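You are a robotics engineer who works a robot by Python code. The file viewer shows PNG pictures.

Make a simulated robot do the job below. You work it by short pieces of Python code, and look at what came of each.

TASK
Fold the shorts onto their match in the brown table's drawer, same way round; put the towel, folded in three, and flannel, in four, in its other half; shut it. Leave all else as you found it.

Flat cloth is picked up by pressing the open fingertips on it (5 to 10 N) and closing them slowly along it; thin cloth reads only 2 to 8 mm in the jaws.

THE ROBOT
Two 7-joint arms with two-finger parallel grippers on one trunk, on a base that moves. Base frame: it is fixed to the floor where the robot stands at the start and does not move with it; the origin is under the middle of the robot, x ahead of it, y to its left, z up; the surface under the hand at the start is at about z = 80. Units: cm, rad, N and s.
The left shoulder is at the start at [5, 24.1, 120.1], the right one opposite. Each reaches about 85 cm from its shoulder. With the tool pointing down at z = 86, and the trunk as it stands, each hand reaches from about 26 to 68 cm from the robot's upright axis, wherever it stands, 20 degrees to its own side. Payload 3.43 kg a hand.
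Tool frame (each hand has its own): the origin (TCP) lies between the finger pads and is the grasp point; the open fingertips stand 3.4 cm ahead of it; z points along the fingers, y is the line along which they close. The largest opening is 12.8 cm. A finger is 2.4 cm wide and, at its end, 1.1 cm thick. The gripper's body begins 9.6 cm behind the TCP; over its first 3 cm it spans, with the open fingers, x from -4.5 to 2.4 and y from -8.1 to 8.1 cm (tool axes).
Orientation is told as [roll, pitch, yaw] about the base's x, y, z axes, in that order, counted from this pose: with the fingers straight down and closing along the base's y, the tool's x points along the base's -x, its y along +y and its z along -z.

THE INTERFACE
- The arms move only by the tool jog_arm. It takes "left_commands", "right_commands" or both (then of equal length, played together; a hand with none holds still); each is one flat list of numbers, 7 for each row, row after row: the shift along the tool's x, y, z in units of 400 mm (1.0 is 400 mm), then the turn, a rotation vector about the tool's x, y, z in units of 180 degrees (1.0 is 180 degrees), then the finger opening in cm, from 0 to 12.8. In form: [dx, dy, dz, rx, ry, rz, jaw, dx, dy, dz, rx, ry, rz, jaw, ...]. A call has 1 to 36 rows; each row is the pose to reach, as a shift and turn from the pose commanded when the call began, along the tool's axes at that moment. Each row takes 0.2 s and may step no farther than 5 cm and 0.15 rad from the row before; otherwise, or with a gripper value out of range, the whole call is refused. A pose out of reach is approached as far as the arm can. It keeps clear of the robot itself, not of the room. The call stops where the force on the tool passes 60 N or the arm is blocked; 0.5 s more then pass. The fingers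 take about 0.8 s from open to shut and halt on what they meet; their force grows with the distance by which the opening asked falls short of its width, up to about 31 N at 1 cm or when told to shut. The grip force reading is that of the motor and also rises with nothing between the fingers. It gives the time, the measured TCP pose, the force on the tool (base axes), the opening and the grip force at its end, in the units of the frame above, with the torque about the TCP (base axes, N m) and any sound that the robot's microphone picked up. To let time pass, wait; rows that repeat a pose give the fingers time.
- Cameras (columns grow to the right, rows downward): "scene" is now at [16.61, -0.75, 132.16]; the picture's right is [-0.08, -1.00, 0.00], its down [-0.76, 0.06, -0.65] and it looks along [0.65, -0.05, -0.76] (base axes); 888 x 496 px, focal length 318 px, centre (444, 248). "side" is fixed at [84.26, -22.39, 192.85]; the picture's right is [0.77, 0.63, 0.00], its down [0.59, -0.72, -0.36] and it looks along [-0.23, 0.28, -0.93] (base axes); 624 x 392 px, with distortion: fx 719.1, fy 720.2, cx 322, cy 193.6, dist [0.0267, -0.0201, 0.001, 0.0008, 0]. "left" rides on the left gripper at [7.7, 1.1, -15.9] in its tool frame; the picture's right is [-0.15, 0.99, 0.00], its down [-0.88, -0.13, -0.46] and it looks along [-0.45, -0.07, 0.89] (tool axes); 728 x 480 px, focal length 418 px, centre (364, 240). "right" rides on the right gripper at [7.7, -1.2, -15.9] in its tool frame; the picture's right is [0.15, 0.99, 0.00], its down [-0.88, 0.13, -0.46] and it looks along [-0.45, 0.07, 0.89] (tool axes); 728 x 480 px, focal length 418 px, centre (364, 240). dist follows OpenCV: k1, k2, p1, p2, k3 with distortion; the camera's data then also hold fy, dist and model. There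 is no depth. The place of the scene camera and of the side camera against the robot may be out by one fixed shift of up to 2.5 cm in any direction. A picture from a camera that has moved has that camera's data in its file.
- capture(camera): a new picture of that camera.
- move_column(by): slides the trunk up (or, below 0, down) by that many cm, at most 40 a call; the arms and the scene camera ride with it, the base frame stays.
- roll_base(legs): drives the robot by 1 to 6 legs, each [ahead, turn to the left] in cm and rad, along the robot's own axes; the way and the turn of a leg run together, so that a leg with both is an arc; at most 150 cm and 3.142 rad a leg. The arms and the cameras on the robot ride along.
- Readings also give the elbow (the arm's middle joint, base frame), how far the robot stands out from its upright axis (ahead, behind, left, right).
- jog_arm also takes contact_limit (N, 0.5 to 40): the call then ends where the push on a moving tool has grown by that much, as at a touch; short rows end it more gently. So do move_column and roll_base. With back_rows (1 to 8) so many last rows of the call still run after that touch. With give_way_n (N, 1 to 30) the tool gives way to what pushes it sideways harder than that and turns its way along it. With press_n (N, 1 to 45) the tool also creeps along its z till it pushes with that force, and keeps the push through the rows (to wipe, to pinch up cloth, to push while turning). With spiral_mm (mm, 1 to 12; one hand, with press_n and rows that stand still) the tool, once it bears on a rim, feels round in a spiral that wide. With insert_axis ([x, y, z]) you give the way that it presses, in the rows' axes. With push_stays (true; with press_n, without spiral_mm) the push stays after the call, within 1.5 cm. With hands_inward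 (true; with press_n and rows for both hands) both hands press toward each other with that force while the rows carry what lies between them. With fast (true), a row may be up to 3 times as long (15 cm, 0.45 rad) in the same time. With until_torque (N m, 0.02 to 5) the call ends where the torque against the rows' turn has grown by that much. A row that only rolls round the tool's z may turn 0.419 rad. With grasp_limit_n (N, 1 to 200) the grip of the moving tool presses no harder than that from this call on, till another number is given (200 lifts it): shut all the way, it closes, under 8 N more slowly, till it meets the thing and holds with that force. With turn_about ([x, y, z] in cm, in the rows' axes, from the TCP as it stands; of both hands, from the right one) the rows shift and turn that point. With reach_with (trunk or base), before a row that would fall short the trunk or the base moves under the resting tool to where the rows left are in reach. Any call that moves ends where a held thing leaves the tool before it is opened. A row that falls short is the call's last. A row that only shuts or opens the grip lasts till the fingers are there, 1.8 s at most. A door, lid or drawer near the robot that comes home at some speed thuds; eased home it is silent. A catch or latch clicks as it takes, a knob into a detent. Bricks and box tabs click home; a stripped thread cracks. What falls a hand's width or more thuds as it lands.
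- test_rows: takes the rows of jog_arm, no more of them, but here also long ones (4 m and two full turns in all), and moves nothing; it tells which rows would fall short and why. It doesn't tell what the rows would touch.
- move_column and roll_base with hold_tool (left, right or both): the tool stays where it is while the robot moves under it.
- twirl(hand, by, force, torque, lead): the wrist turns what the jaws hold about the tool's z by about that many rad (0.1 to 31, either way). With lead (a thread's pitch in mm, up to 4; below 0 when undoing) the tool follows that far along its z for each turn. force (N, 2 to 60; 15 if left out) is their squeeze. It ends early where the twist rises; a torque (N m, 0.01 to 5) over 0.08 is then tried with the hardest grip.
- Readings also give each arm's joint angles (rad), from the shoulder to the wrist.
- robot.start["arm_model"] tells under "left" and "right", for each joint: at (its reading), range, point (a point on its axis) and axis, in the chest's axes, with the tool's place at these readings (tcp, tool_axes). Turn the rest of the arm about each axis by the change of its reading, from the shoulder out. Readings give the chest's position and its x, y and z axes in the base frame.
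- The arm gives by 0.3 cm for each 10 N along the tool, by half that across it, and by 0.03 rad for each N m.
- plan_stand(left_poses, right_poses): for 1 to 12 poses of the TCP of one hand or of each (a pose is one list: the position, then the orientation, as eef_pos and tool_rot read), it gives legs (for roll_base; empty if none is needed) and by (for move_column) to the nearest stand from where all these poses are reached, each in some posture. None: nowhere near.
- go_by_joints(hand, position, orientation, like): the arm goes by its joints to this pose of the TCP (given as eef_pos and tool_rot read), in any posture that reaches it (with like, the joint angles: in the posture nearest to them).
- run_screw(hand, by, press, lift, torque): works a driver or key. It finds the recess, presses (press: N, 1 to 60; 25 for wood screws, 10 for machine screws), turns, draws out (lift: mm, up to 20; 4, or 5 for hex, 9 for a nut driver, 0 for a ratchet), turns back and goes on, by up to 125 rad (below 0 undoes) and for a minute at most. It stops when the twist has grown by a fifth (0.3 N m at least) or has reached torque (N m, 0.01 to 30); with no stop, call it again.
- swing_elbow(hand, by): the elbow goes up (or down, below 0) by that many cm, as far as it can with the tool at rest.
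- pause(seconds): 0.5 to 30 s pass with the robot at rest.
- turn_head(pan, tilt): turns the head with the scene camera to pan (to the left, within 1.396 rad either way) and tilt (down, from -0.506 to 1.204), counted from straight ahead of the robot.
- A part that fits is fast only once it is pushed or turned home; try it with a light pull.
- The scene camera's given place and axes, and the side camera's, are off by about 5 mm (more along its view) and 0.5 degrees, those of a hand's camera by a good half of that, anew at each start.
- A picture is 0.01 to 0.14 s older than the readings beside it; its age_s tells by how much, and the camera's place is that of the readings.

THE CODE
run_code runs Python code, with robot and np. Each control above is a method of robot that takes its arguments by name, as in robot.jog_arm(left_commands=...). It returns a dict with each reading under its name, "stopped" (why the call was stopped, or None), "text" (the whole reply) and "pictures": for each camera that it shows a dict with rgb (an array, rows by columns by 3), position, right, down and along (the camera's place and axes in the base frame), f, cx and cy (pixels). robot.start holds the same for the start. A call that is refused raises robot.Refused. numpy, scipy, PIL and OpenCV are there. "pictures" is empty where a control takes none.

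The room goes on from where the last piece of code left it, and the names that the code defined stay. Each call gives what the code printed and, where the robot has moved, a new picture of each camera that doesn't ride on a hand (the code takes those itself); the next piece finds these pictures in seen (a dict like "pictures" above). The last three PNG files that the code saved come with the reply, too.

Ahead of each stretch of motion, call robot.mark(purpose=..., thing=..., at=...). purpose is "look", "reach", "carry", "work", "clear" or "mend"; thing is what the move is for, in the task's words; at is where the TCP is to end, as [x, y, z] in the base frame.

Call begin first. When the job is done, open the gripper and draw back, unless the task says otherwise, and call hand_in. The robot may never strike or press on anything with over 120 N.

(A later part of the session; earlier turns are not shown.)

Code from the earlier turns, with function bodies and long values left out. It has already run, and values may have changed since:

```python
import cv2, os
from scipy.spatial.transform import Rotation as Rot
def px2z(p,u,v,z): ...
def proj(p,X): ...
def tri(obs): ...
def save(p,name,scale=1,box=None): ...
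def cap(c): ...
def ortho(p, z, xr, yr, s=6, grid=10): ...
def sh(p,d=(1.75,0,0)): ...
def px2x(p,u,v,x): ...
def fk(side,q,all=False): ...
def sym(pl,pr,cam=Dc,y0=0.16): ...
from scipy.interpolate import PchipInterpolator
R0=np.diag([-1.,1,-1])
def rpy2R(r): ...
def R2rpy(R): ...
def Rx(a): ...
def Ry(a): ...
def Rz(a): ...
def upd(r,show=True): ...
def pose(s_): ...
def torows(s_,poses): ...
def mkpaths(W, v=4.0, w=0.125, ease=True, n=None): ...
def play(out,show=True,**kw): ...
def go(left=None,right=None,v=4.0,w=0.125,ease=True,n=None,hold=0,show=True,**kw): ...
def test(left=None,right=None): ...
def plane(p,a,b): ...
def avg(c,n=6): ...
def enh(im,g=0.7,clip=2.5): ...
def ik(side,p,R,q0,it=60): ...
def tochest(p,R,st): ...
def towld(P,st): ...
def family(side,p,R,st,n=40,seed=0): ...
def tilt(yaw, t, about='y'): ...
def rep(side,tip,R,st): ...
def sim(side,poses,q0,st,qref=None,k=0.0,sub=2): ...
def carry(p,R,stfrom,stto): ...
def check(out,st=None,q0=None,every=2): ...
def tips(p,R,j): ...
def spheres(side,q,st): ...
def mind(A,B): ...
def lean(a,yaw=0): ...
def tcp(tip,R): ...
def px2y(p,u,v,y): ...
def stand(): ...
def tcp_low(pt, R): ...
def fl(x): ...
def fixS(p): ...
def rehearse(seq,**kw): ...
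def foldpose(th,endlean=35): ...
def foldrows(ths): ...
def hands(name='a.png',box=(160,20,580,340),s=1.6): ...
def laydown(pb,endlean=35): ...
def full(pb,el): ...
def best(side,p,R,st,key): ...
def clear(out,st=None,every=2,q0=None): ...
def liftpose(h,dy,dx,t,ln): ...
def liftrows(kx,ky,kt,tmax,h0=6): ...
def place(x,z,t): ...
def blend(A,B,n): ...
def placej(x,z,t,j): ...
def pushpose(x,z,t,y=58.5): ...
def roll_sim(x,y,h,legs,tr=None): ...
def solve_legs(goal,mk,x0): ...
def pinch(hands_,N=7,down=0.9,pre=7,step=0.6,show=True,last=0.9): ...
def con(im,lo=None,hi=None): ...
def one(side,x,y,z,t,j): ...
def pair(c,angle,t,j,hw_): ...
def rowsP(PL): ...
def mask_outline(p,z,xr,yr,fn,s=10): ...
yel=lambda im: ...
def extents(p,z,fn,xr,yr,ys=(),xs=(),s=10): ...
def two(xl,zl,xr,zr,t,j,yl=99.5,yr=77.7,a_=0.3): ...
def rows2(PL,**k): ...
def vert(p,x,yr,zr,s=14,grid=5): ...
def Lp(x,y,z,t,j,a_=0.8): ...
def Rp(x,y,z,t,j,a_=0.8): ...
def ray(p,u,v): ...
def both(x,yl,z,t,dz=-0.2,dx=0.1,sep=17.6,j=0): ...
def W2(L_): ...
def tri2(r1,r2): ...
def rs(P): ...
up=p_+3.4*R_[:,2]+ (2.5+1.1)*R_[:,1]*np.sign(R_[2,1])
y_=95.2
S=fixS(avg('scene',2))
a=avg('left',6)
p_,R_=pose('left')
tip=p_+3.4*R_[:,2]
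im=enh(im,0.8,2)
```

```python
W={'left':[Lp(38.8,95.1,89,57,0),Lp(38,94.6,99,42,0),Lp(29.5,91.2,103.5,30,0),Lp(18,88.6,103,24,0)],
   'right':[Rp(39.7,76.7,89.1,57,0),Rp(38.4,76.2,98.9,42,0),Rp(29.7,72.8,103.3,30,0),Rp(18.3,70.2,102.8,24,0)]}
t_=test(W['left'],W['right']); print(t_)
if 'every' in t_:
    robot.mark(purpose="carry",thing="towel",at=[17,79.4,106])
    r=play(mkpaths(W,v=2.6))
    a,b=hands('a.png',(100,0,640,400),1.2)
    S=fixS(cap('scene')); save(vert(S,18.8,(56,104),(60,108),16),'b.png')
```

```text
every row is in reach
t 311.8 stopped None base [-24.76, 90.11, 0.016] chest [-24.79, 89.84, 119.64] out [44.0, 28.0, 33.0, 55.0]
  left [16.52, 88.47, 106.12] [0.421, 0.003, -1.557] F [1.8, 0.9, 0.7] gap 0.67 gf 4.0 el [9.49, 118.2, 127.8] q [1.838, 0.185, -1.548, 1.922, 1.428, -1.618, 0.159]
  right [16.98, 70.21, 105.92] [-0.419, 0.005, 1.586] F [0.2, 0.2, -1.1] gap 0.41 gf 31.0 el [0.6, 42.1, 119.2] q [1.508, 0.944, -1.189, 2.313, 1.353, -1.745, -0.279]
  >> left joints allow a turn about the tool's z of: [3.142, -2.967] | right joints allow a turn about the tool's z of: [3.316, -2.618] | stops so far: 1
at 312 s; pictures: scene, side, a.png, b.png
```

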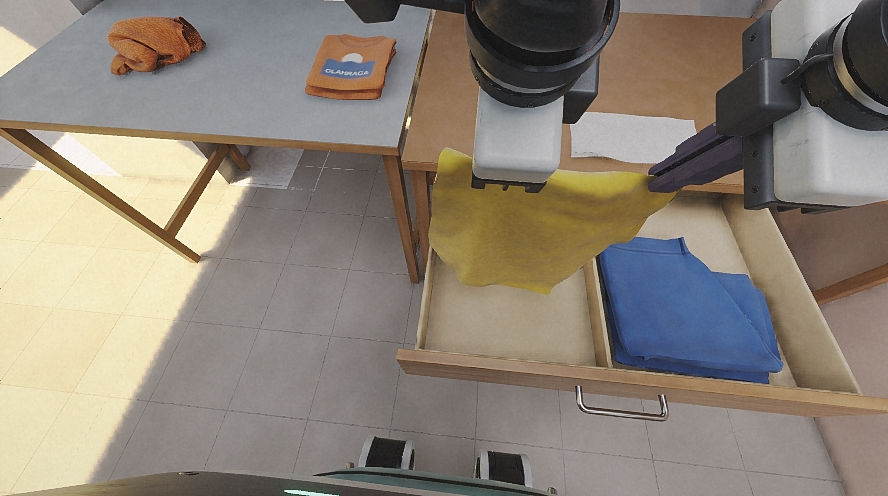

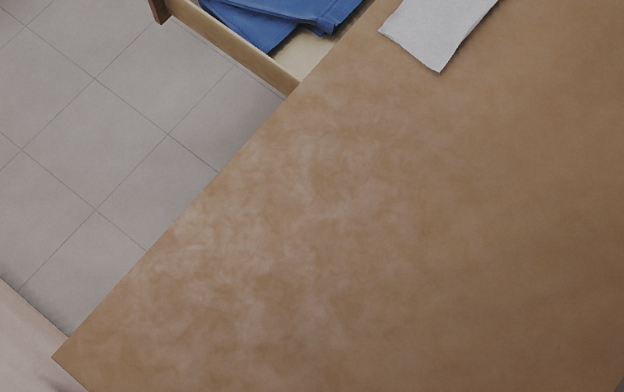

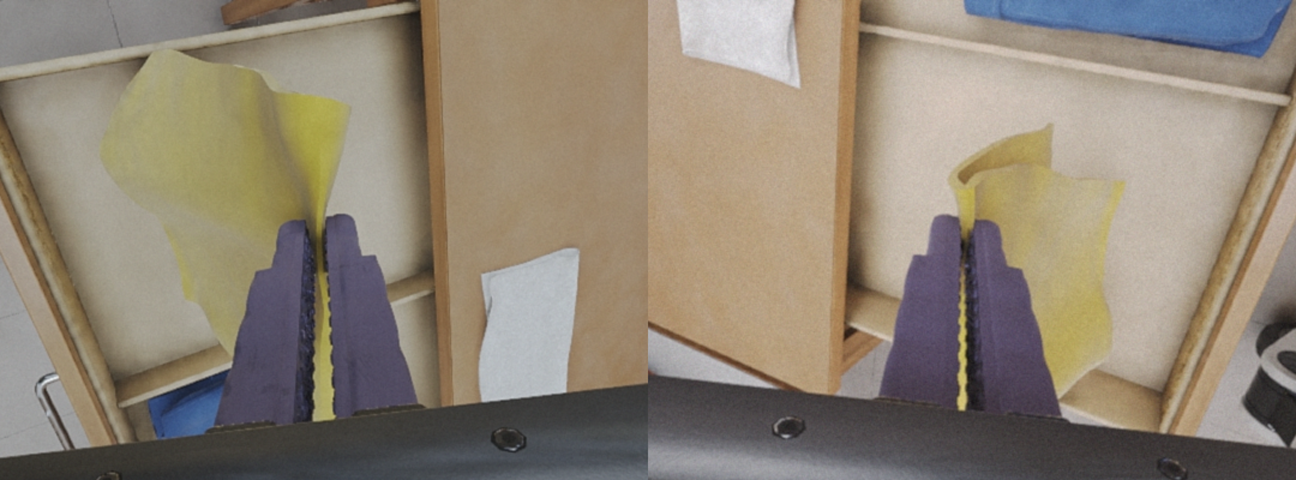

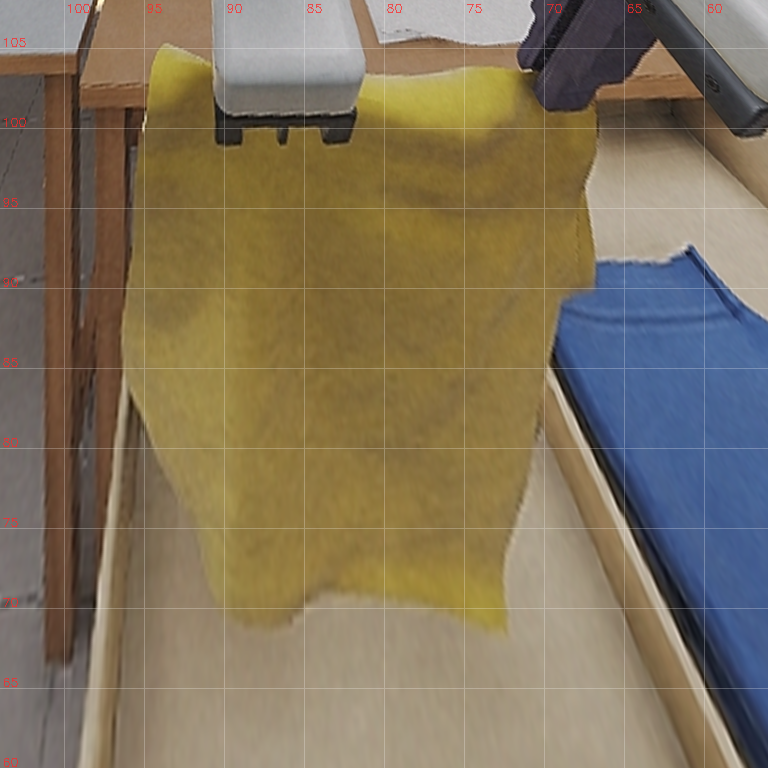

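```python
a,b=avg('left',3),avg('right',3)
save(np.hstack([enh(a['rgb'][0:360,150:450],0.8,2),enh(b['rgb'][0:360,280:580],0.8,2)]),'a.png',2.2)
S=fixS(avg('scene',3)); save(enh(vert(S,18.8,(56,104),(60,108),16),0.8,2),'b.png')
```

```text
at 316 s; pictures: a.png, b.png
```

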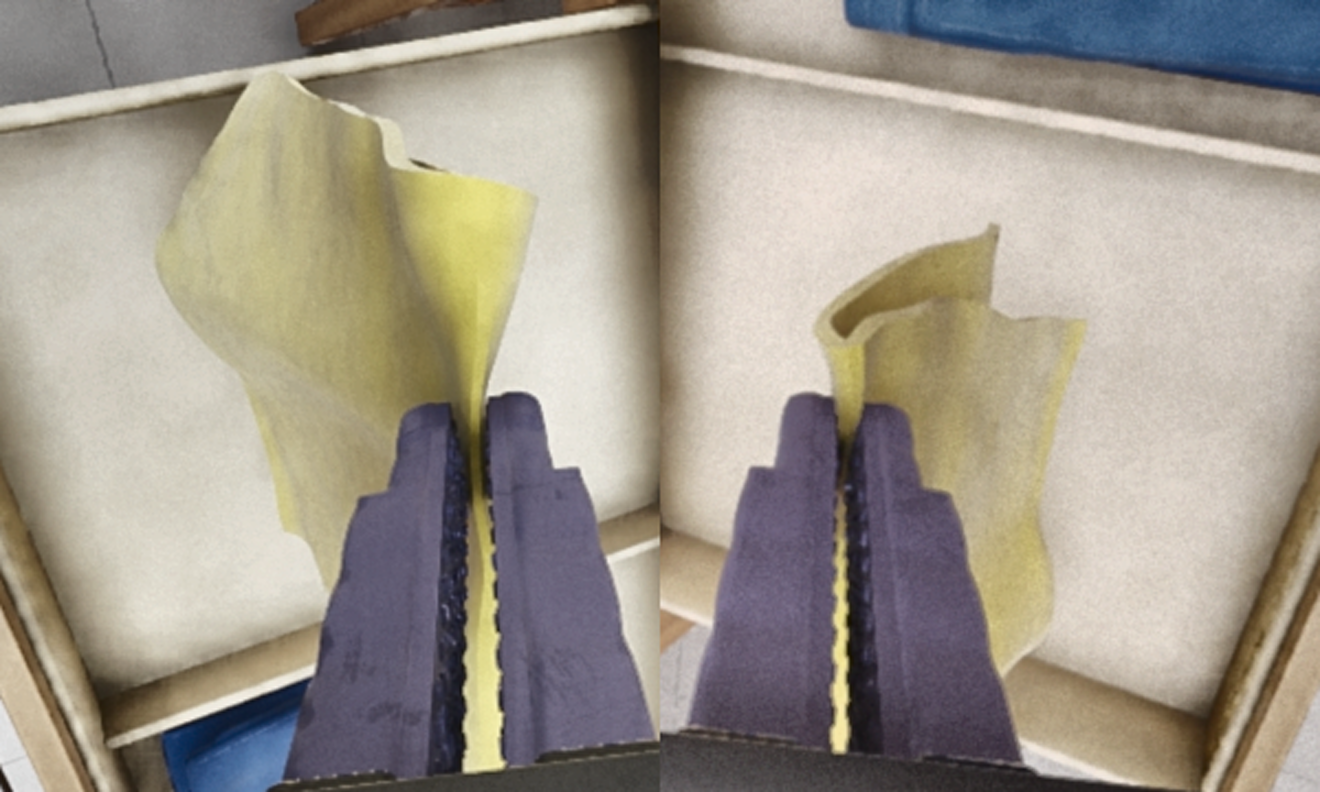

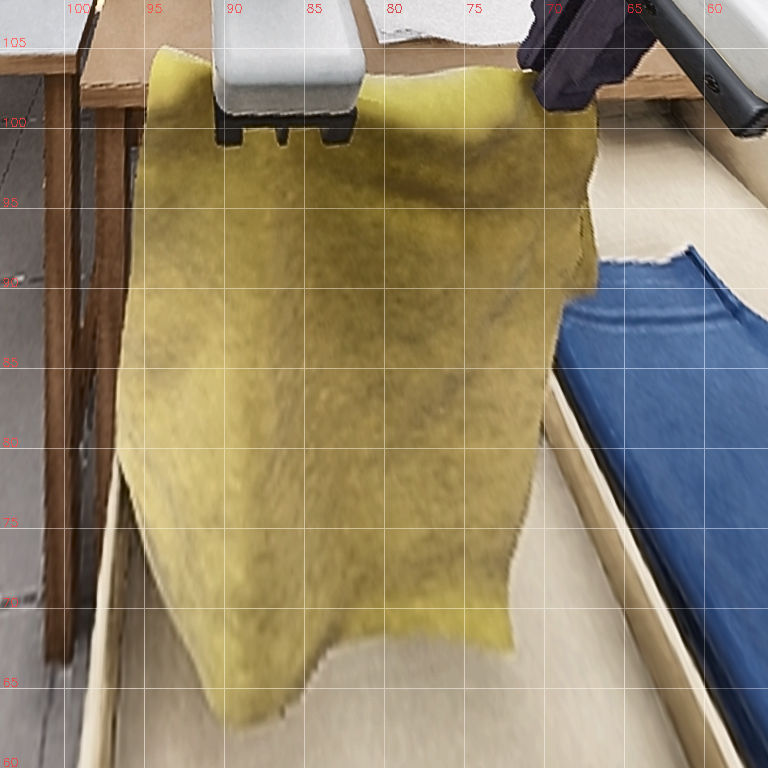

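```python
print(a['position'],b['position'])
La=lambda u,v: ray(a,150+u/2.2,v/2.2)
Rb=lambda u,v: ray(b,280+(u-660)/2.2,v/2.2)
print('right bottom corner',tri2(Rb(1085,322),rs([18.8,72,67.3])))
print('short side right corner',tri2(Rb(997,225),rs([18.8,66.7,89.7])))
print('left edge turn',tri2(La(275,72),rs([18.8,96.7,79.5])),tri2(La(275,72),rs([18.8,96.5,85])))
print('left bottom',tri2(La(158,260),rs([18.8,89.5,62.8])),tri2(La(158,260),rs([18.8,93.5,71])))
print('right corner by left cam',tri2(La(283,530),rs([18.8,72,67.3])))
print('ridge left end',tri2(La(536,198),rs([18.8,93.8,105.1])))
save(enh(S['rgb'][135:320,410:700],0.7,3),'a.png',4.4)
save(enh(a['rgb'][10:260,200:420],0.8,3),'b.png',4.4)
```

```text
[ 11.1   96.04 121.14] [ 11.8   62.53 120.93]
right bottom corner (array([17.94, 72.95, 70.  ]), np.float64(0.634053578180469))
short side right corner (array([19.23, 66.61, 89.42]), np.float64(0.48244006385170474))
left edge turn (array([22.41, 97.31, 72.8 ]), np.float64(0.3393155623271951)) (array([20.16, 96.86, 82.68]), np.float64(0.13863510432752255))
left bottom (array([14.96, 89.75, 72.38]), np.float64(0.10629752423749612)) (array([13.67, 92.09, 83.31]), np.float64(1.9403240595187212))
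right corner by left cam (array([18.02, 72.55, 69.12]), np.float64(0.0019231679771181845))
ridge left end (array([ 19.41,  93.78, 104.6 ]), np.float64(0.19974806037302156))
at 316 s; pictures: a.png, b.png
```

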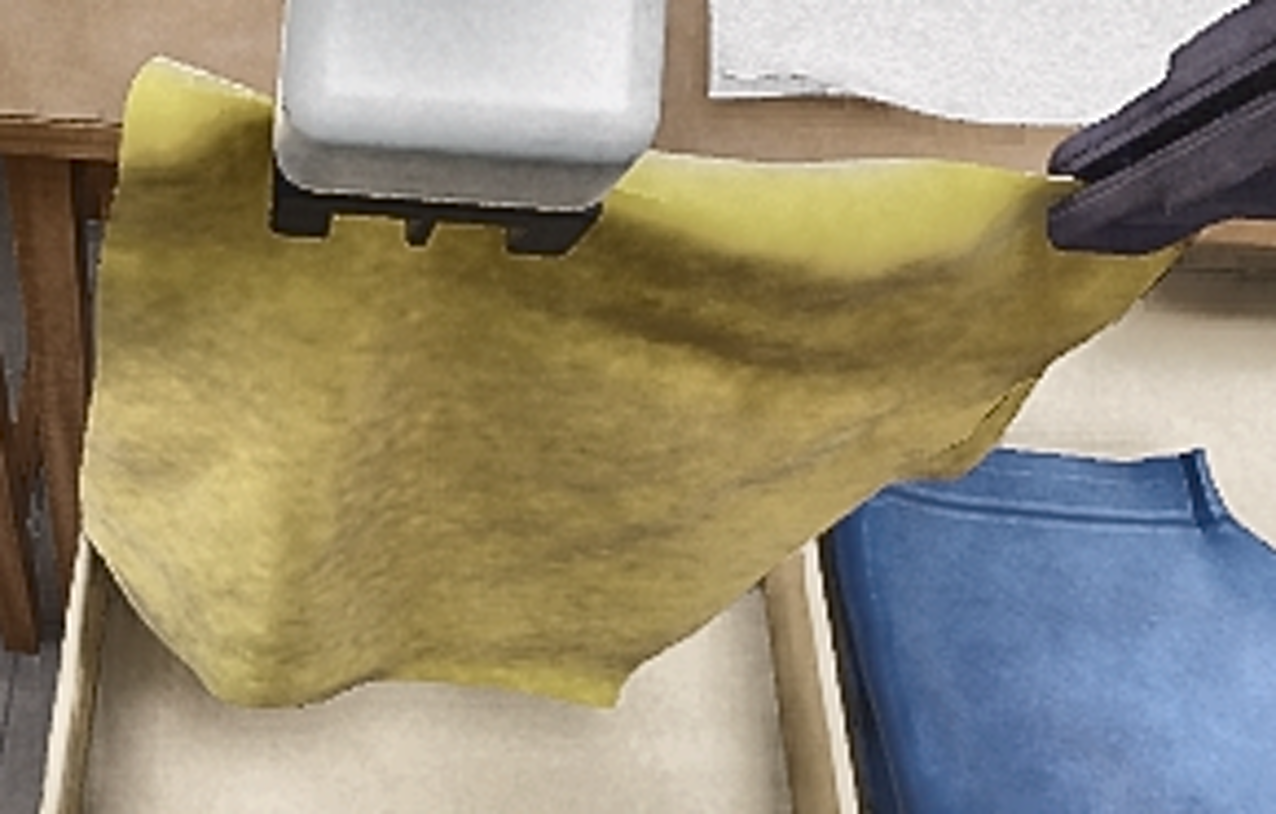

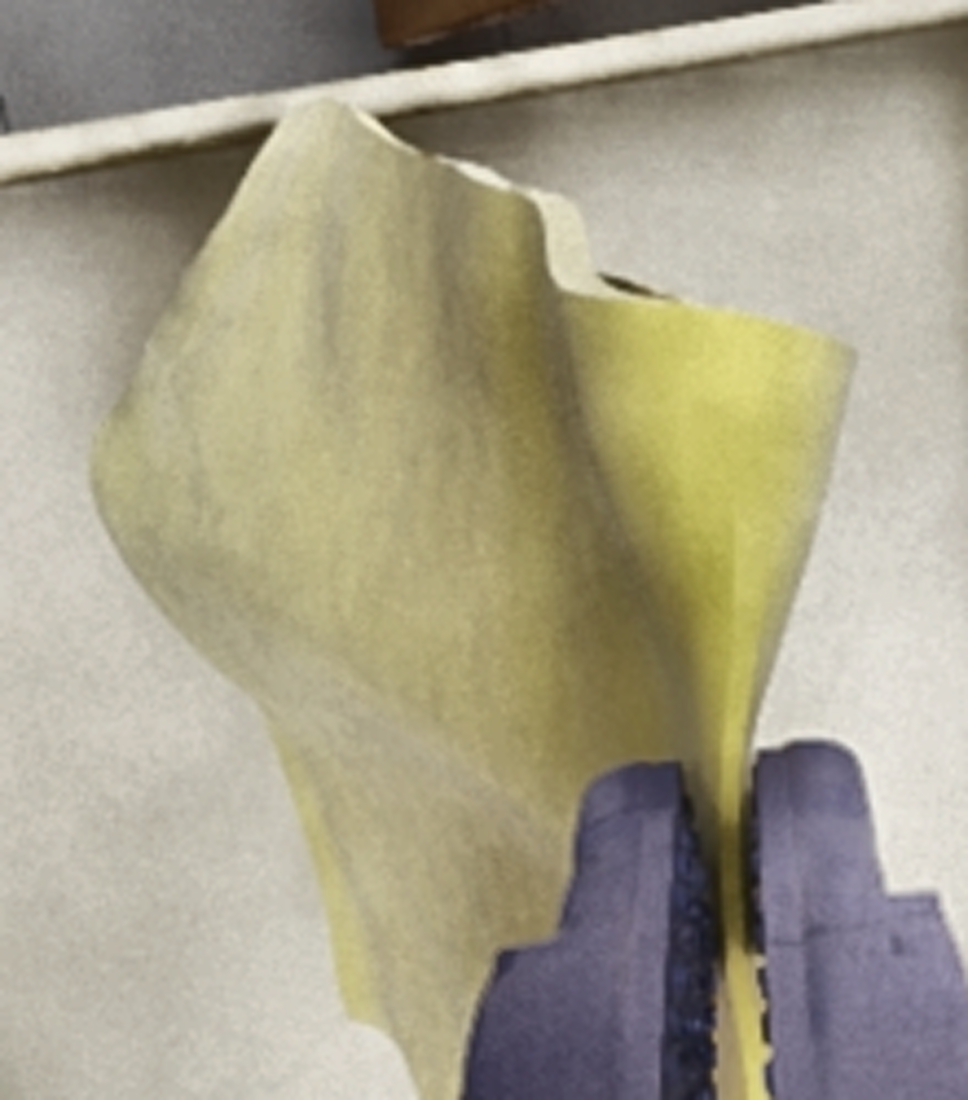

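```python
def cloth2d(path,T,Ll=33.5,Ls=16.7,c3=15,mu=0.35,muc=0.5,h=1.25,rel=0.6,snaps=12,zf=64.5,damp=3.0):
    nl,ns=int(round(Ll/h)),int(round(Ls/h)); N=nl+ns+1; hl=np.r_[np.full(nl,Ll/nl),np.full(ns,Ls/ns)]
    P=np.array(path,float); f=PchipInterpolator(P[:,0],P[:,1:]); 
    def grip(t):
        x,z,ti=f(min(t,P[-1,0])); a_=np.radians(ti); d=np.array([np.sin(a_),-np.cos(a_)]); n=np.array([np.cos(a_),np.sin(a_)]); c=np.array([x,z])
        return np.array([c-0.18*n,c-d*h,c+0.18*n])
    G=grip(0); X=np.zeros((N,2)); X[nl-1:nl+2]=G
    for i in range(nl-1): X[i]=G[0]+[0,-(nl-1-i)*hl[0]]
    for i in range(nl+2,N): X[i]=G[2]+[0.1,-(i-nl-1)*hl[-1]]
    V=np.zeros_like(X); dt=4e-4; kb=c3*981/h**4; out=[]; n=int((T+rel)/dt); I=np.arange(N)[:,None]; J=np.arange(N-1)[None]; far=(J<I-2)|(J>I+1); th=0.36
    for k in range(n):
        t=k*dt; F=np.zeros_like(X); F[:,1]-=981; F-=damp*V
        E=X[1:]-X[:-1]; L=np.linalg.norm(E,axis=1); U=E/L[:,None]; fs=(4e5*(L-hl)+60*((V[1:]-V[:-1])*U).sum(1))[:,None]*U; F[:-1]+=fs; F[1:]-=fs
        Y=X+0.004*V; D=kb*(Y[2:]-2*Y[1:-1]+Y[:-2]); F[2:]-=D; F[1:-1]+=2*D; F[:-2]-=D
        pen=np.maximum(0,zf+th/2-X[:,1]); Nn=np.maximum(0,1e5*pen-100*V[:,1]*(pen>0)); F[:,1]+=Nn; F[:,0]-=np.clip(V[:,0]*1000,-mu*Nn,mu*Nn)
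        if k%20==0:
            M=(X[1:]+X[:-1])/2; ii,jj=np.nonzero((np.linalg.norm(X[:,None]-M[None],axis=2)<1.6)&far)
        if len(ii):
            s=np.clip(((X[ii]-X[jj])*U[jj]).sum(1)/L[jj],0,1); d=X[ii]-X[jj]-s[:,None]*E[jj]; dl=np.linalg.norm(d,axis=1); m=dl<th
            if m.any():
                i_,j_,s_=ii[m],jj[m],s[m][:,None]; nn=d[m]/np.maximum(dl[m],1e-6)[:,None]; fn=6e4*(th-dl[m]); tt=np.c_[-nn[:,1],nn[:,0]]
                vr=((V[i_]-V[j_]*(1-s_)-V[j_+1]*s_)*tt).sum(1); ff=nn*fn[:,None]-tt*np.clip(vr*250,-muc*fn,muc*fn)[:,None]
                np.add.at(F,i_,ff); np.add.at(F,j_,-ff*(1-s_)); np.add.at(F,j_+1,-ff*s_)
        V+=dt*F; X+=dt*V
        if t<T:
            if k%10==0: G0=grip(t); G1=grip(t+10*dt)
            X[nl-1:nl+2]=G0+(G1-G0)*((k%10)+1)/10; V[nl-1:nl+2]=(G1-G0)/(10*dt)
        if k%(n//snaps)==0 or k==n-1: out.append(X.copy())
    return out
def draw2d(outs,name):
    ims=[]
    for out in outs:
        s=11; im=np.full((44*s,34*s,3),255,np.uint8); T_=lambda p:np.c_[(p[:,0]-12)*s,(107-p[:,1])*s].astype(np.int32)
        for x in range(15,46,5): cv2.line(im,((x-12)*s,0),((x-12)*s,44*s),(230,230,230),1); cv2.putText(im,str(x),((x-12)*s,12),0,0.4,(0,0,0),1)
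        cv2.rectangle(im,tuple(T_(np.array([[41.2,80]]))[0]),tuple(T_(np.array([[46,77.3]]))[0]),(150,90,40),-1)
        for i,X in enumerate(out): cv2.polylines(im,[T_(X)],False,(255,0,0) if i==len(out)-1 else (0,int(200*i/len(out)),255-int(200*i/len(out))),1,cv2.LINE_AA)
        X=out[-1]; print('end',X[0].round(1),'apex',X[27].round(1),'top end',X[-1].round(1),'loop x',X[:27,0].max().round(1),'max z',X[:,1].max().round(1)); ims.append(im)
    save(np.hstack(ims),name)
import time
pA=[(0,18,103,24),(0.4,18.5,102,24),(1.2,27,93,20),(2.0,35,84.3,15),(2.4,35.3,82,15),(3.0,31.5,75,20),(3.6,26.5,69.5,28),(4.2,22.8,66.8,32)]
t0=time.time(); outs=[cloth2d(pA,4.5,c3=c) for c in (8,15,30)]; print(time.time()-t0); draw2d(outs,'a.png')
```

```text
10.01407241821289
end [17.4 64.7] apex [21.2 65. ] top end [37.8 64.7] loop x 36.0 max z 65.4
end [17.4 64.7] apex [21.2 65.1] top end [37.8 64.7] loop x 36.0 max z 65.4
end [17.4 64.7] apex [22.1 66.5] top end [38.1 64.7] loop x 35.9 max z 67.3
at 316 s; pictures: a.png
```

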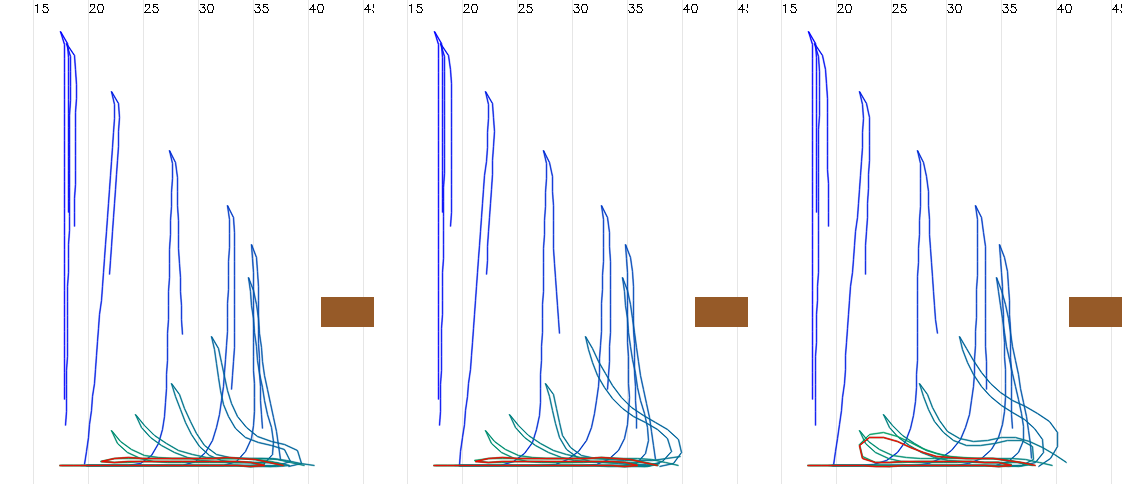

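```python
pB=[(0,18,103,24),(0.4,19.5,102.5,24),(1.2,29,95,20),(2.0,37.2,86.3,17),(2.4,37.6,83.6,16),(3.0,34.3,77,20),(3.8,28,70.3,27),(4.6,22.8,67.0,32)]
def off(p,d): return [(t,x+d*(max(0,min(1,(t-2.4)/2.0))),z-d*(1-max(0,min(1,(t-2.4)/2.0))),ti) for t,x,z,ti in p]
outs=[cloth2d(pB,4.9,c3=10,mu=0.25),cloth2d(pB,4.9,c3=25,mu=0.5),cloth2d(off(pB,1.2),4.9,Ll=32.3,Ls=18,c3=15),cloth2d(off(pB,-1.2),4.9,Ll=34.3,Ls=15.5,c3=15)]
draw2d(outs,'a.png')
```

```text
end [19.7 64.7] apex [21. 65.] top end [37.6 64.9] loop x 37.1 max z 65.4
end [20.  64.7] apex [21.3 65.1] top end [37.9 65. ] loop x 37.3 max z 65.4
end [22.2 64.7] apex [23.5 65.3] top end [40.2 64.7] loop x 38.3 max z 65.4
end [18.7 64.7] apex [19.9 65.1] top end [35.4 65.3] loop x 36.4 max z 65.4
at 316 s; pictures: a.png
```

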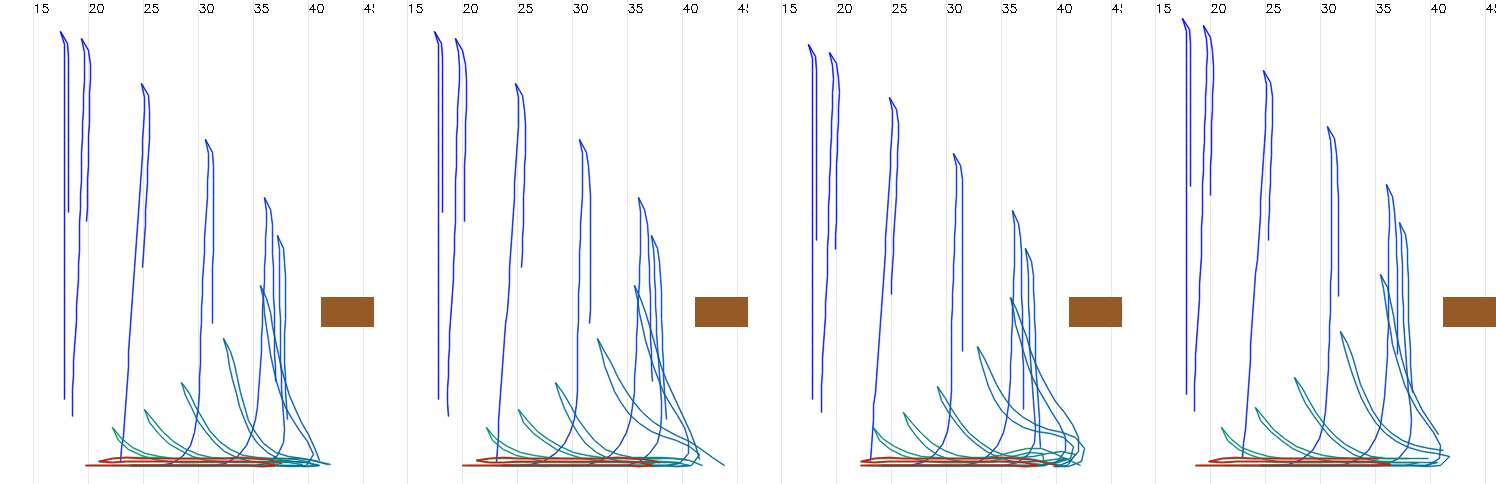

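```python
def tw(x,z,t,phi=0,j=0,yc=80.3,roll=-6,hw_=9.15):
    n=np.array([np.cos(np.radians(phi)),0,np.sin(np.radians(phi))]); Q=Rz(0.7)@Rot.from_rotvec(n*np.radians(roll)).as_matrix()
    c=np.array([x,yc+0.0125*(x-25),z]); d=Q@np.array([0,hw_,0]); RL_=Q@Ry(-t)@Rz(-90)@R0; RR_=Q@Ry(-t)@Rz(90)@R0
    return (tcp(c+d,RL_),RL_,j),(tcp(c-d,RR_),RR_,j)
W1=W2([tw(21,102,24,roll=-5),tw(29.5,95,20),tw(36.3,87.8,17),tw(37.7,85.2,16)])
Wb=W2([tw(37.2,83.0,16,5),tw(34.3,77,20,25),tw(28,70.3,27,60),tw(22.8,67.0,32,90)])
t_=test(W1['left']+Wb['left'],W1['right']+Wb['right']); print(t_)
o=mkpaths({k:W1[k]+Wb[k] for k in W1},v=2.6); q=clear(o,every=3)
```

```text
every row is in reach
0 L [ 17.36  88.89 105.64] el [  9.48 119.25 127.26] e0.0 | R [ 17.74  70.64 105.92] el [  1.6   42.92 119.25] e0.0 gap 7.1 wall 36.9
3 L [ 23.28  89.72 101.48] el [  9.72 121.39 123.74] e0.0 | R [ 23.44  71.51 104.02] el [  4.49  45.98 118.75] e0.0 gap 7.4 wall 40.0
6 L [29.11 89.79 96.41] el [ 10.3  119.98 120.55] e0.0 | R [29.33 71.59 98.34] el [  6.04  48.25 116.55] e0.0 gap 7.3 wall 42.3
9 L [34.54 89.86 90.95] el [ 10.68 116.76 117.27] e0.0 | R [34.76 71.66 92.86] el [  7.7   51.5  114.57] e0.0 gap 7.3 wall 45.5
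12 L [35.87 89.89 84.1 ] el [ 10.28 114.66 113.56] e0.0 | R [35.81 71.69 85.99] el [  7.75  53.   111.65] e0.0 gap 7.3 wall 47.0
15 L [32.44 89.84 77.92] el [  9.52 116.14 110.77] e0.0 | R [31.68 71.63 79.54] el [  5.3   50.71 108.37] e0.0 gap 7.3 wall 44.7
18 L [27.56 89.74 73.12] el [  8.53 116.92 108.13] e0.0 | R [26.16 71.52 74.14] el [  2.12  48.6  105.3 ] e0.0 gap 7.3 wall 42.6
21 L [22.37 89.57 70.1 ] el [  7.35 116.56 105.47] e0.0 | R [20.69 71.35 70.2 ] el [ -1.33  46.99 102.78] e0.0 gap 7.3 wall 41.0
22 L [21.85 89.55 69.88] el [  7.23 116.48 105.22] e0.0 | R [20.16 71.33 69.88] el [ -1.67  46.87 102.56] e0.0 gap 7.3 wall 40.9
at 316 s; pictures: scene, side
```

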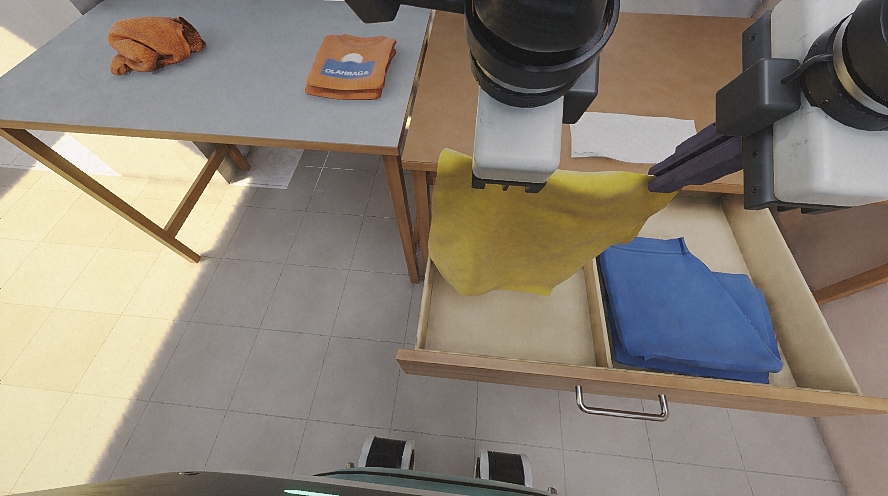

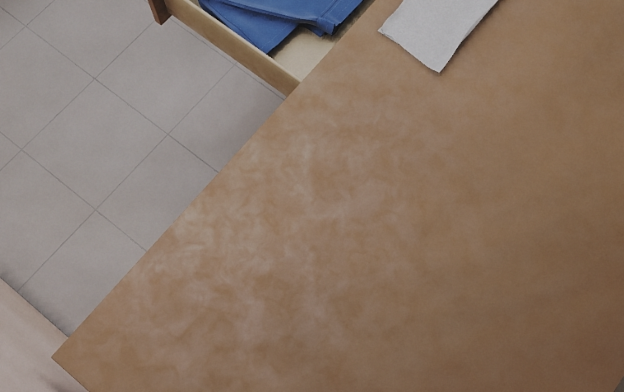

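```python
robot.mark(purpose="work",thing="towel",at=[21,80.3,69.9])
r=play(mkpaths(W2([tw(22,100.6,23,yc=80.0)]),v=1.4))
time.sleep(2.0)
a,b=cap('left'),cap('right')
save(np.hstack([enh(a['rgb'][0:360,150:450],0.8,2),enh(b['rgb'][0:360,280:580],0.8,2)]),'a.png',2.2)
S=fixS(cap('scene')); save(enh(vert(S,22.5,(56,104),(58,106),16),0.8,2),'b.png')
```

```text
t 317.1 stopped None base [-24.76, 90.11, 0.016] chest [-24.78, 89.84, 119.64] out [48.0, 28.0, 36.0, 52.0]
  left [20.66, 89.39, 102.66] [0.4, -0.107, -1.555] F [-0.1, 0.2, 0.7] gap 0.67 gf 4.4 el [9.6, 121.6, 124.4] q [1.73, 0.295, -1.581, 1.888, 1.321, -1.468, 0.066]
  right [20.8, 71.15, 104.64] [-0.398, 0.101, 1.583] F [-1.1, -2.3, 0.0] gap 0.41 gf 31.7 el [3.8, 45.2, 119.0] q [1.515, 0.805, -1.269, 2.149, 1.26, -1.799, -0.335]
  >> left joints allow a turn about the tool's z of: [2.967, -3.142] | right joints allow a turn about the tool's z of: [3.316, -2.618] | stops so far: 1
at 319 s; pictures: scene, side, a.png, b.png
```

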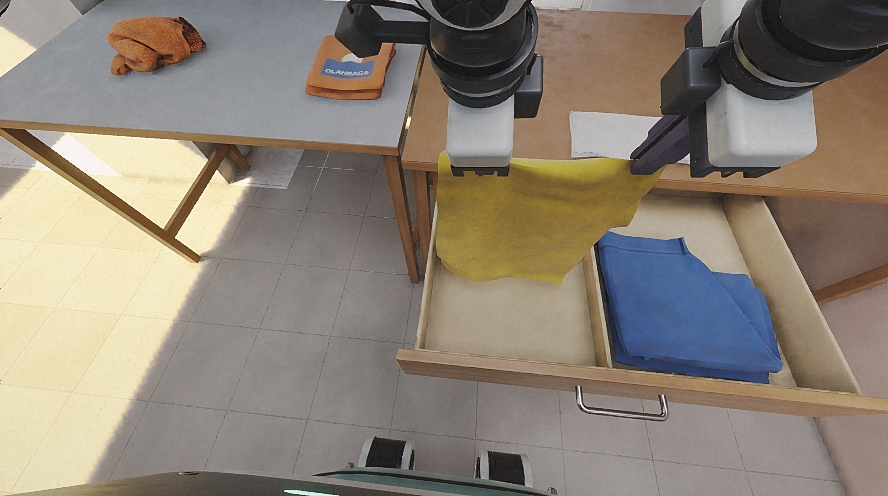

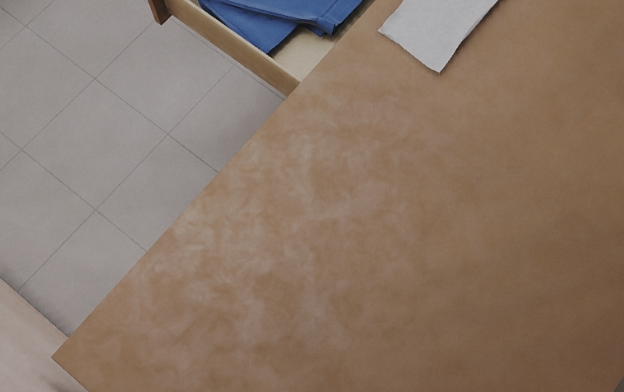

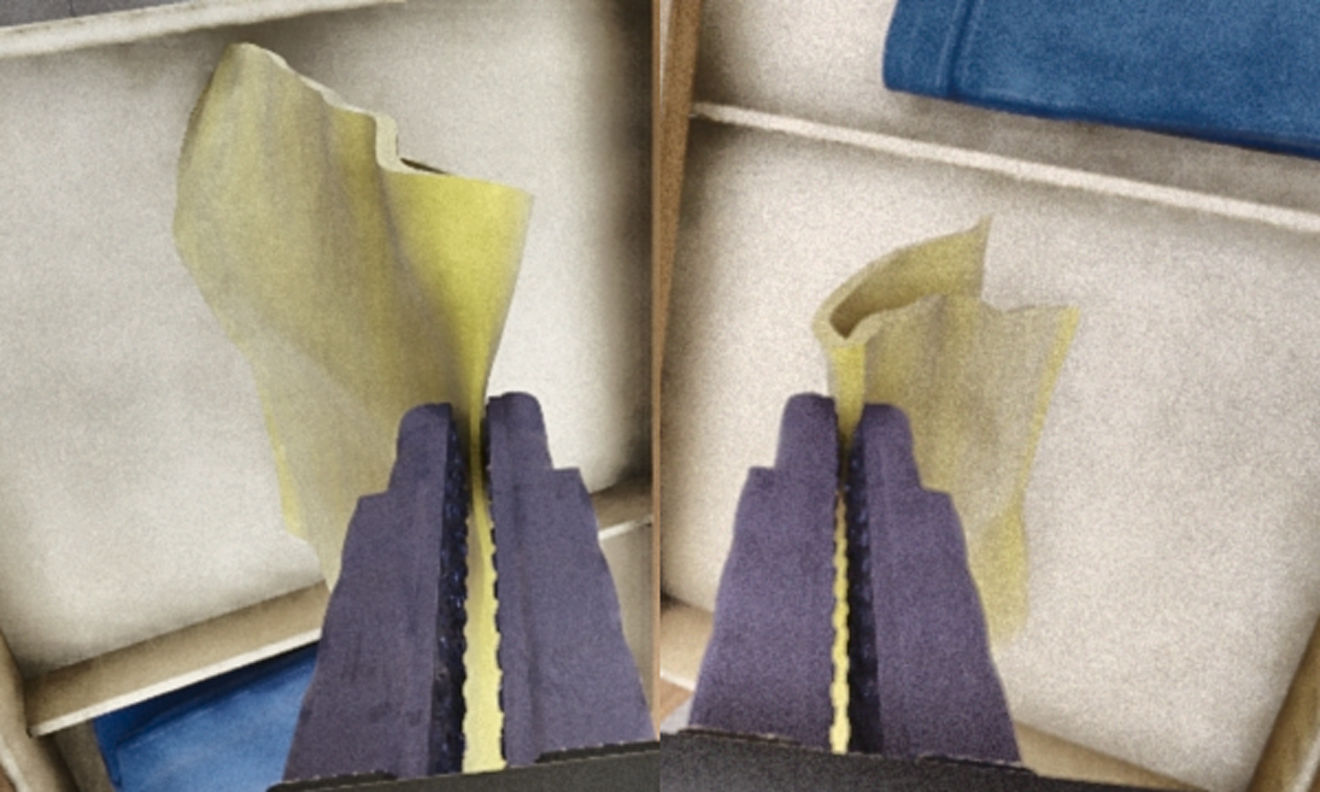

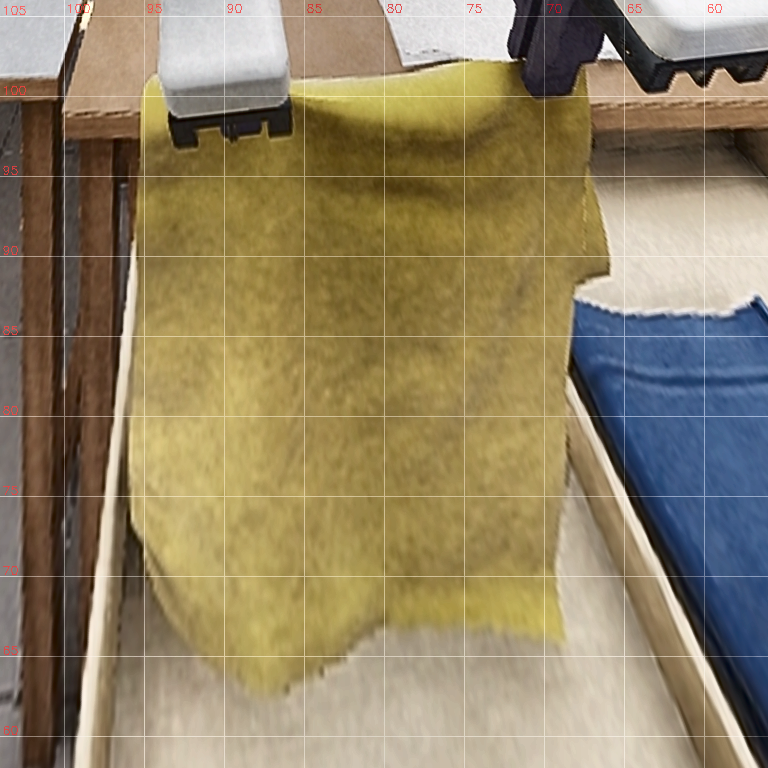

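```python
r=play(mkpaths(W2([tw(29.5,95.2,20,yc=79.8),tw(36.3,88.0,17,yc=79.8),tw(37.9,85.4,16,yc=79.8)]),v=2.2))
time.sleep(1.0)
a,b=cap('left'),cap('right')
save(np.hstack([a['rgb'][0:440,60:500],b['rgb'][0:440,230:670]]),'a.png',1.6)
S=fixS(cap('scene'))
save(np.hstack([ortho(p_,64.8,(10,46),(60,102),12,5) for p_ in (S,a,b)]),'b.png')
```

```text
t 321.7 stopped None base [-24.76, 90.11, 0.016] chest [-24.79, 89.83, 119.59] out [65.0, 28.0, 30.0, 44.0]
  left [36.84, 89.37, 87.73] [0.279, -0.103, -1.56] F [1.0, 0.7, 0.4] gap 0.67 gf 3.6 el [10.6, 113.8, 115.0] q [1.428, 0.042, -1.653, 0.956, 1.33, -1.171, -0.588]
  right [37.06, 71.26, 89.65] [-0.279, 0.105, 1.583] F [-0.9, -0.5, -0.9] gap 0.41 gf 31.0 el [8.3, 53.3, 113.4] q [1.339, 0.492, -1.428, 1.295, 1.091, -1.424, -0.768]
  >> left joints allow a turn about the tool's z of: [2.443, -3.665] | right joints allow a turn about the tool's z of: [4.538, -2.269] | stops so far: 1
at 322 s; pictures: scene, side, a.png, b.png
```

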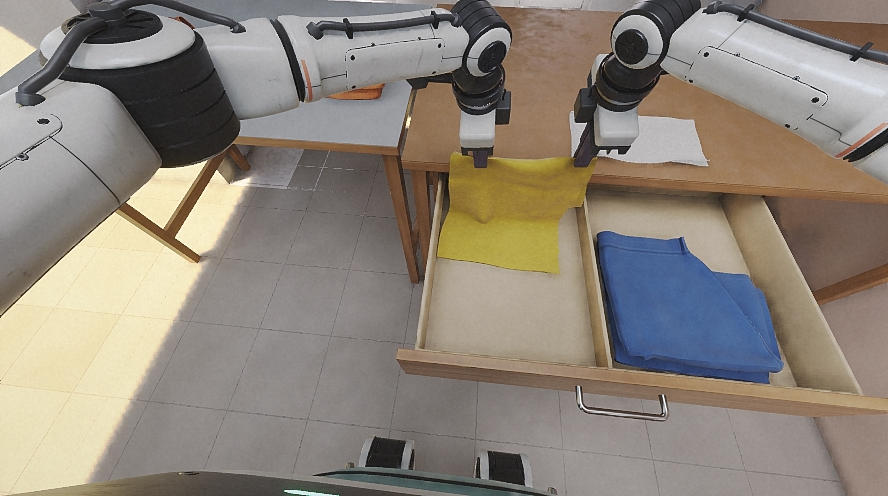

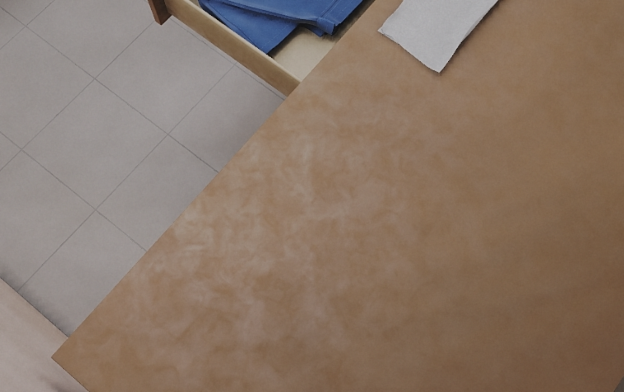

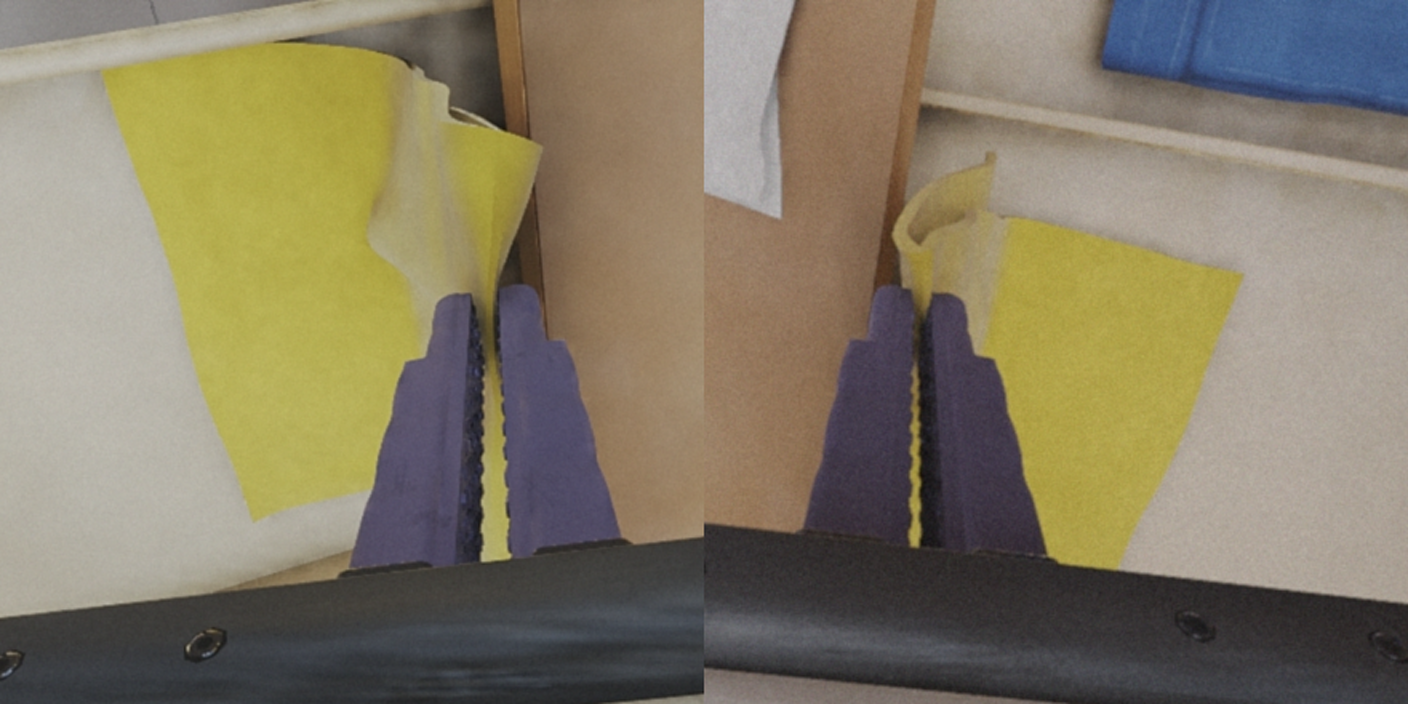

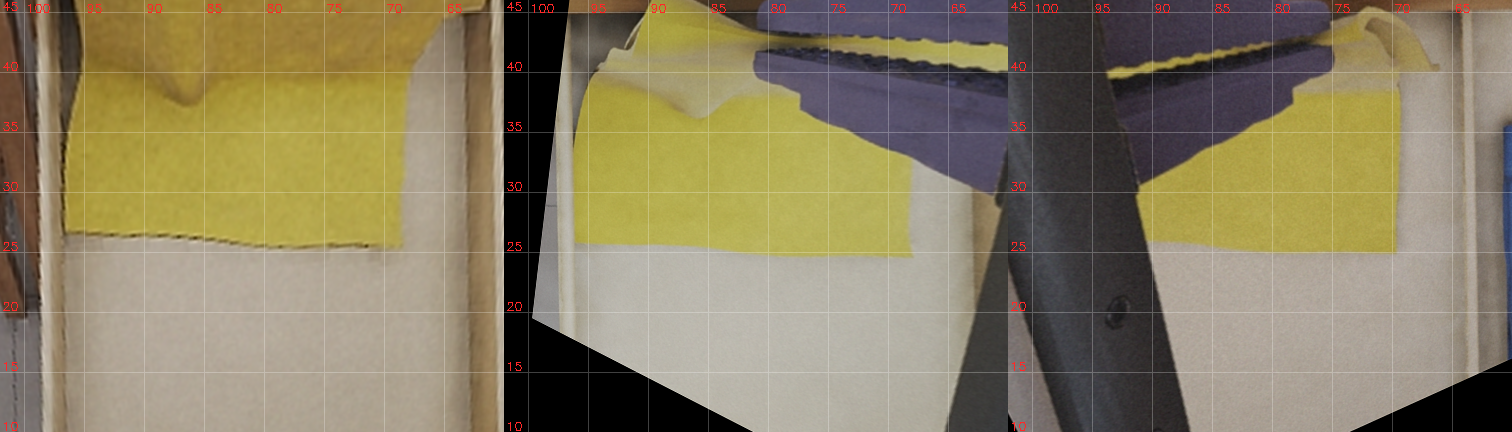

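```python
pC=[(0,22,100.6,23),(0.3,22.6,100.3,23),(1.1,29.5,95.2,20),(1.9,36.3,88,17),(2.4,37.9,85.4,16),(3.0,37.9,85.4,16)]
for c3,mu,Ll in ((15,0.35,33.5),(15,0.15,33.5),(15,0.35,32.3)):
    X=cloth2d(pC,3.0,c3=c3,mu=mu,Ll=Ll,rel=0.0,damp=1.0)[-1]; print(c3,mu,Ll,X[0].round(1),X[-1].round(1))
def second(xe): return [(3.4,37.9,83.4,16),(4.0,35.9,77,20),(4.8,xe+4.4,70.3,27),(5.6,xe,67.0,32)]
outs=[cloth2d(pC+second(26),5.9,c3=15,mu=0.35,damp=1.0,snaps=16),cloth2d(pC+second(26),5.9,c3=15,mu=0.15,damp=1.0,snaps=16),cloth2d([(t,x+(1 if t>4.5 else 0),z-(1.0 if t<4.5 else 0),ti) for t,x,z,ti in pC+second(26)],5.9,Ll=32.3,Ls=18,c3=15,damp=1.0,snaps=16)]
draw2d(outs,'a.png')
```

```text
15 0.35 33.5 [25.8 64.7] [39.2 69.9]
15 0.15 33.5 [25.3 64.7] [38.9 69.9]
15 0.35 32.3 [27.4 64.7] [39.3 69.9]
end [23.1 64.7] apex [24.4 65.1] top end [41.  64.9] loop x 40.4 max z 65.4
end [22.8 64.7] apex [24.1 65.1] top end [40.7 64.9] loop x 40.1 max z 65.4
end [24.7 64.7] apex [26.1 65.3] top end [42.8 64.7] loop x 40.8 max z 65.4
at 322 s; pictures: a.png
```

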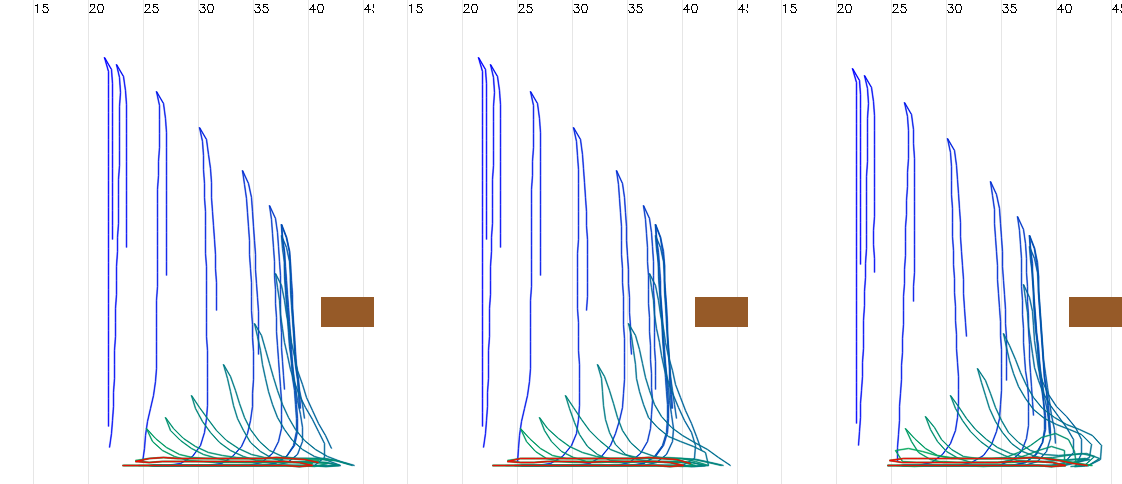

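```python
r=play(mkpaths(W2([tw(37.4,83.2,16,5,yc=79.9),tw(35.0,77,20,25,yc=80.1),tw(29.6,70.6,27,60,yc=80.4,roll=-7)]),v=1.9))
time.sleep(0.5)
a,b=cap('left'),cap('right')
save(np.hstack([a['rgb'][0:440,60:600],b['rgb'][0:440,130:670]]),'a.png',1.3)
S=fixS(cap('scene'))
save(np.hstack([ortho(p_,64.8,(14,50),(60,102),12,5) for p_ in (S,a,b)]),'b.png')
```

```text
t 325.1 stopped None base [-24.76, 90.11, 0.016] chest [-24.79, 89.83, 119.68] out [57.0, 28.0, 34.0, 47.0]
  left [28.88, 89.89, 73.11] [0.469, -0.065, -1.667] F [1.4, 0.1, 0.9] gap 0.67 gf 3.3 el [8.5, 117.0, 108.1] q [1.21, 0.141, -1.922, 1.292, 0.787, -0.918, -0.108]
  right [27.29, 71.65, 74.16] [-0.475, 0.059, 1.475] F [1.0, -0.2, 0.3] gap 0.41 gf 31.0 el [2.6, 49.3, 105.1] q [0.983, 0.635, -1.581, 1.646, 0.552, -1.185, -0.204]
  >> left joints allow a turn about the tool's z of: [3.316, -4.014] | right joints allow a turn about the tool's z of: [4.189, -3.316] | stops so far: 1
at 325 s; pictures: scene, side, a.png, b.png
```

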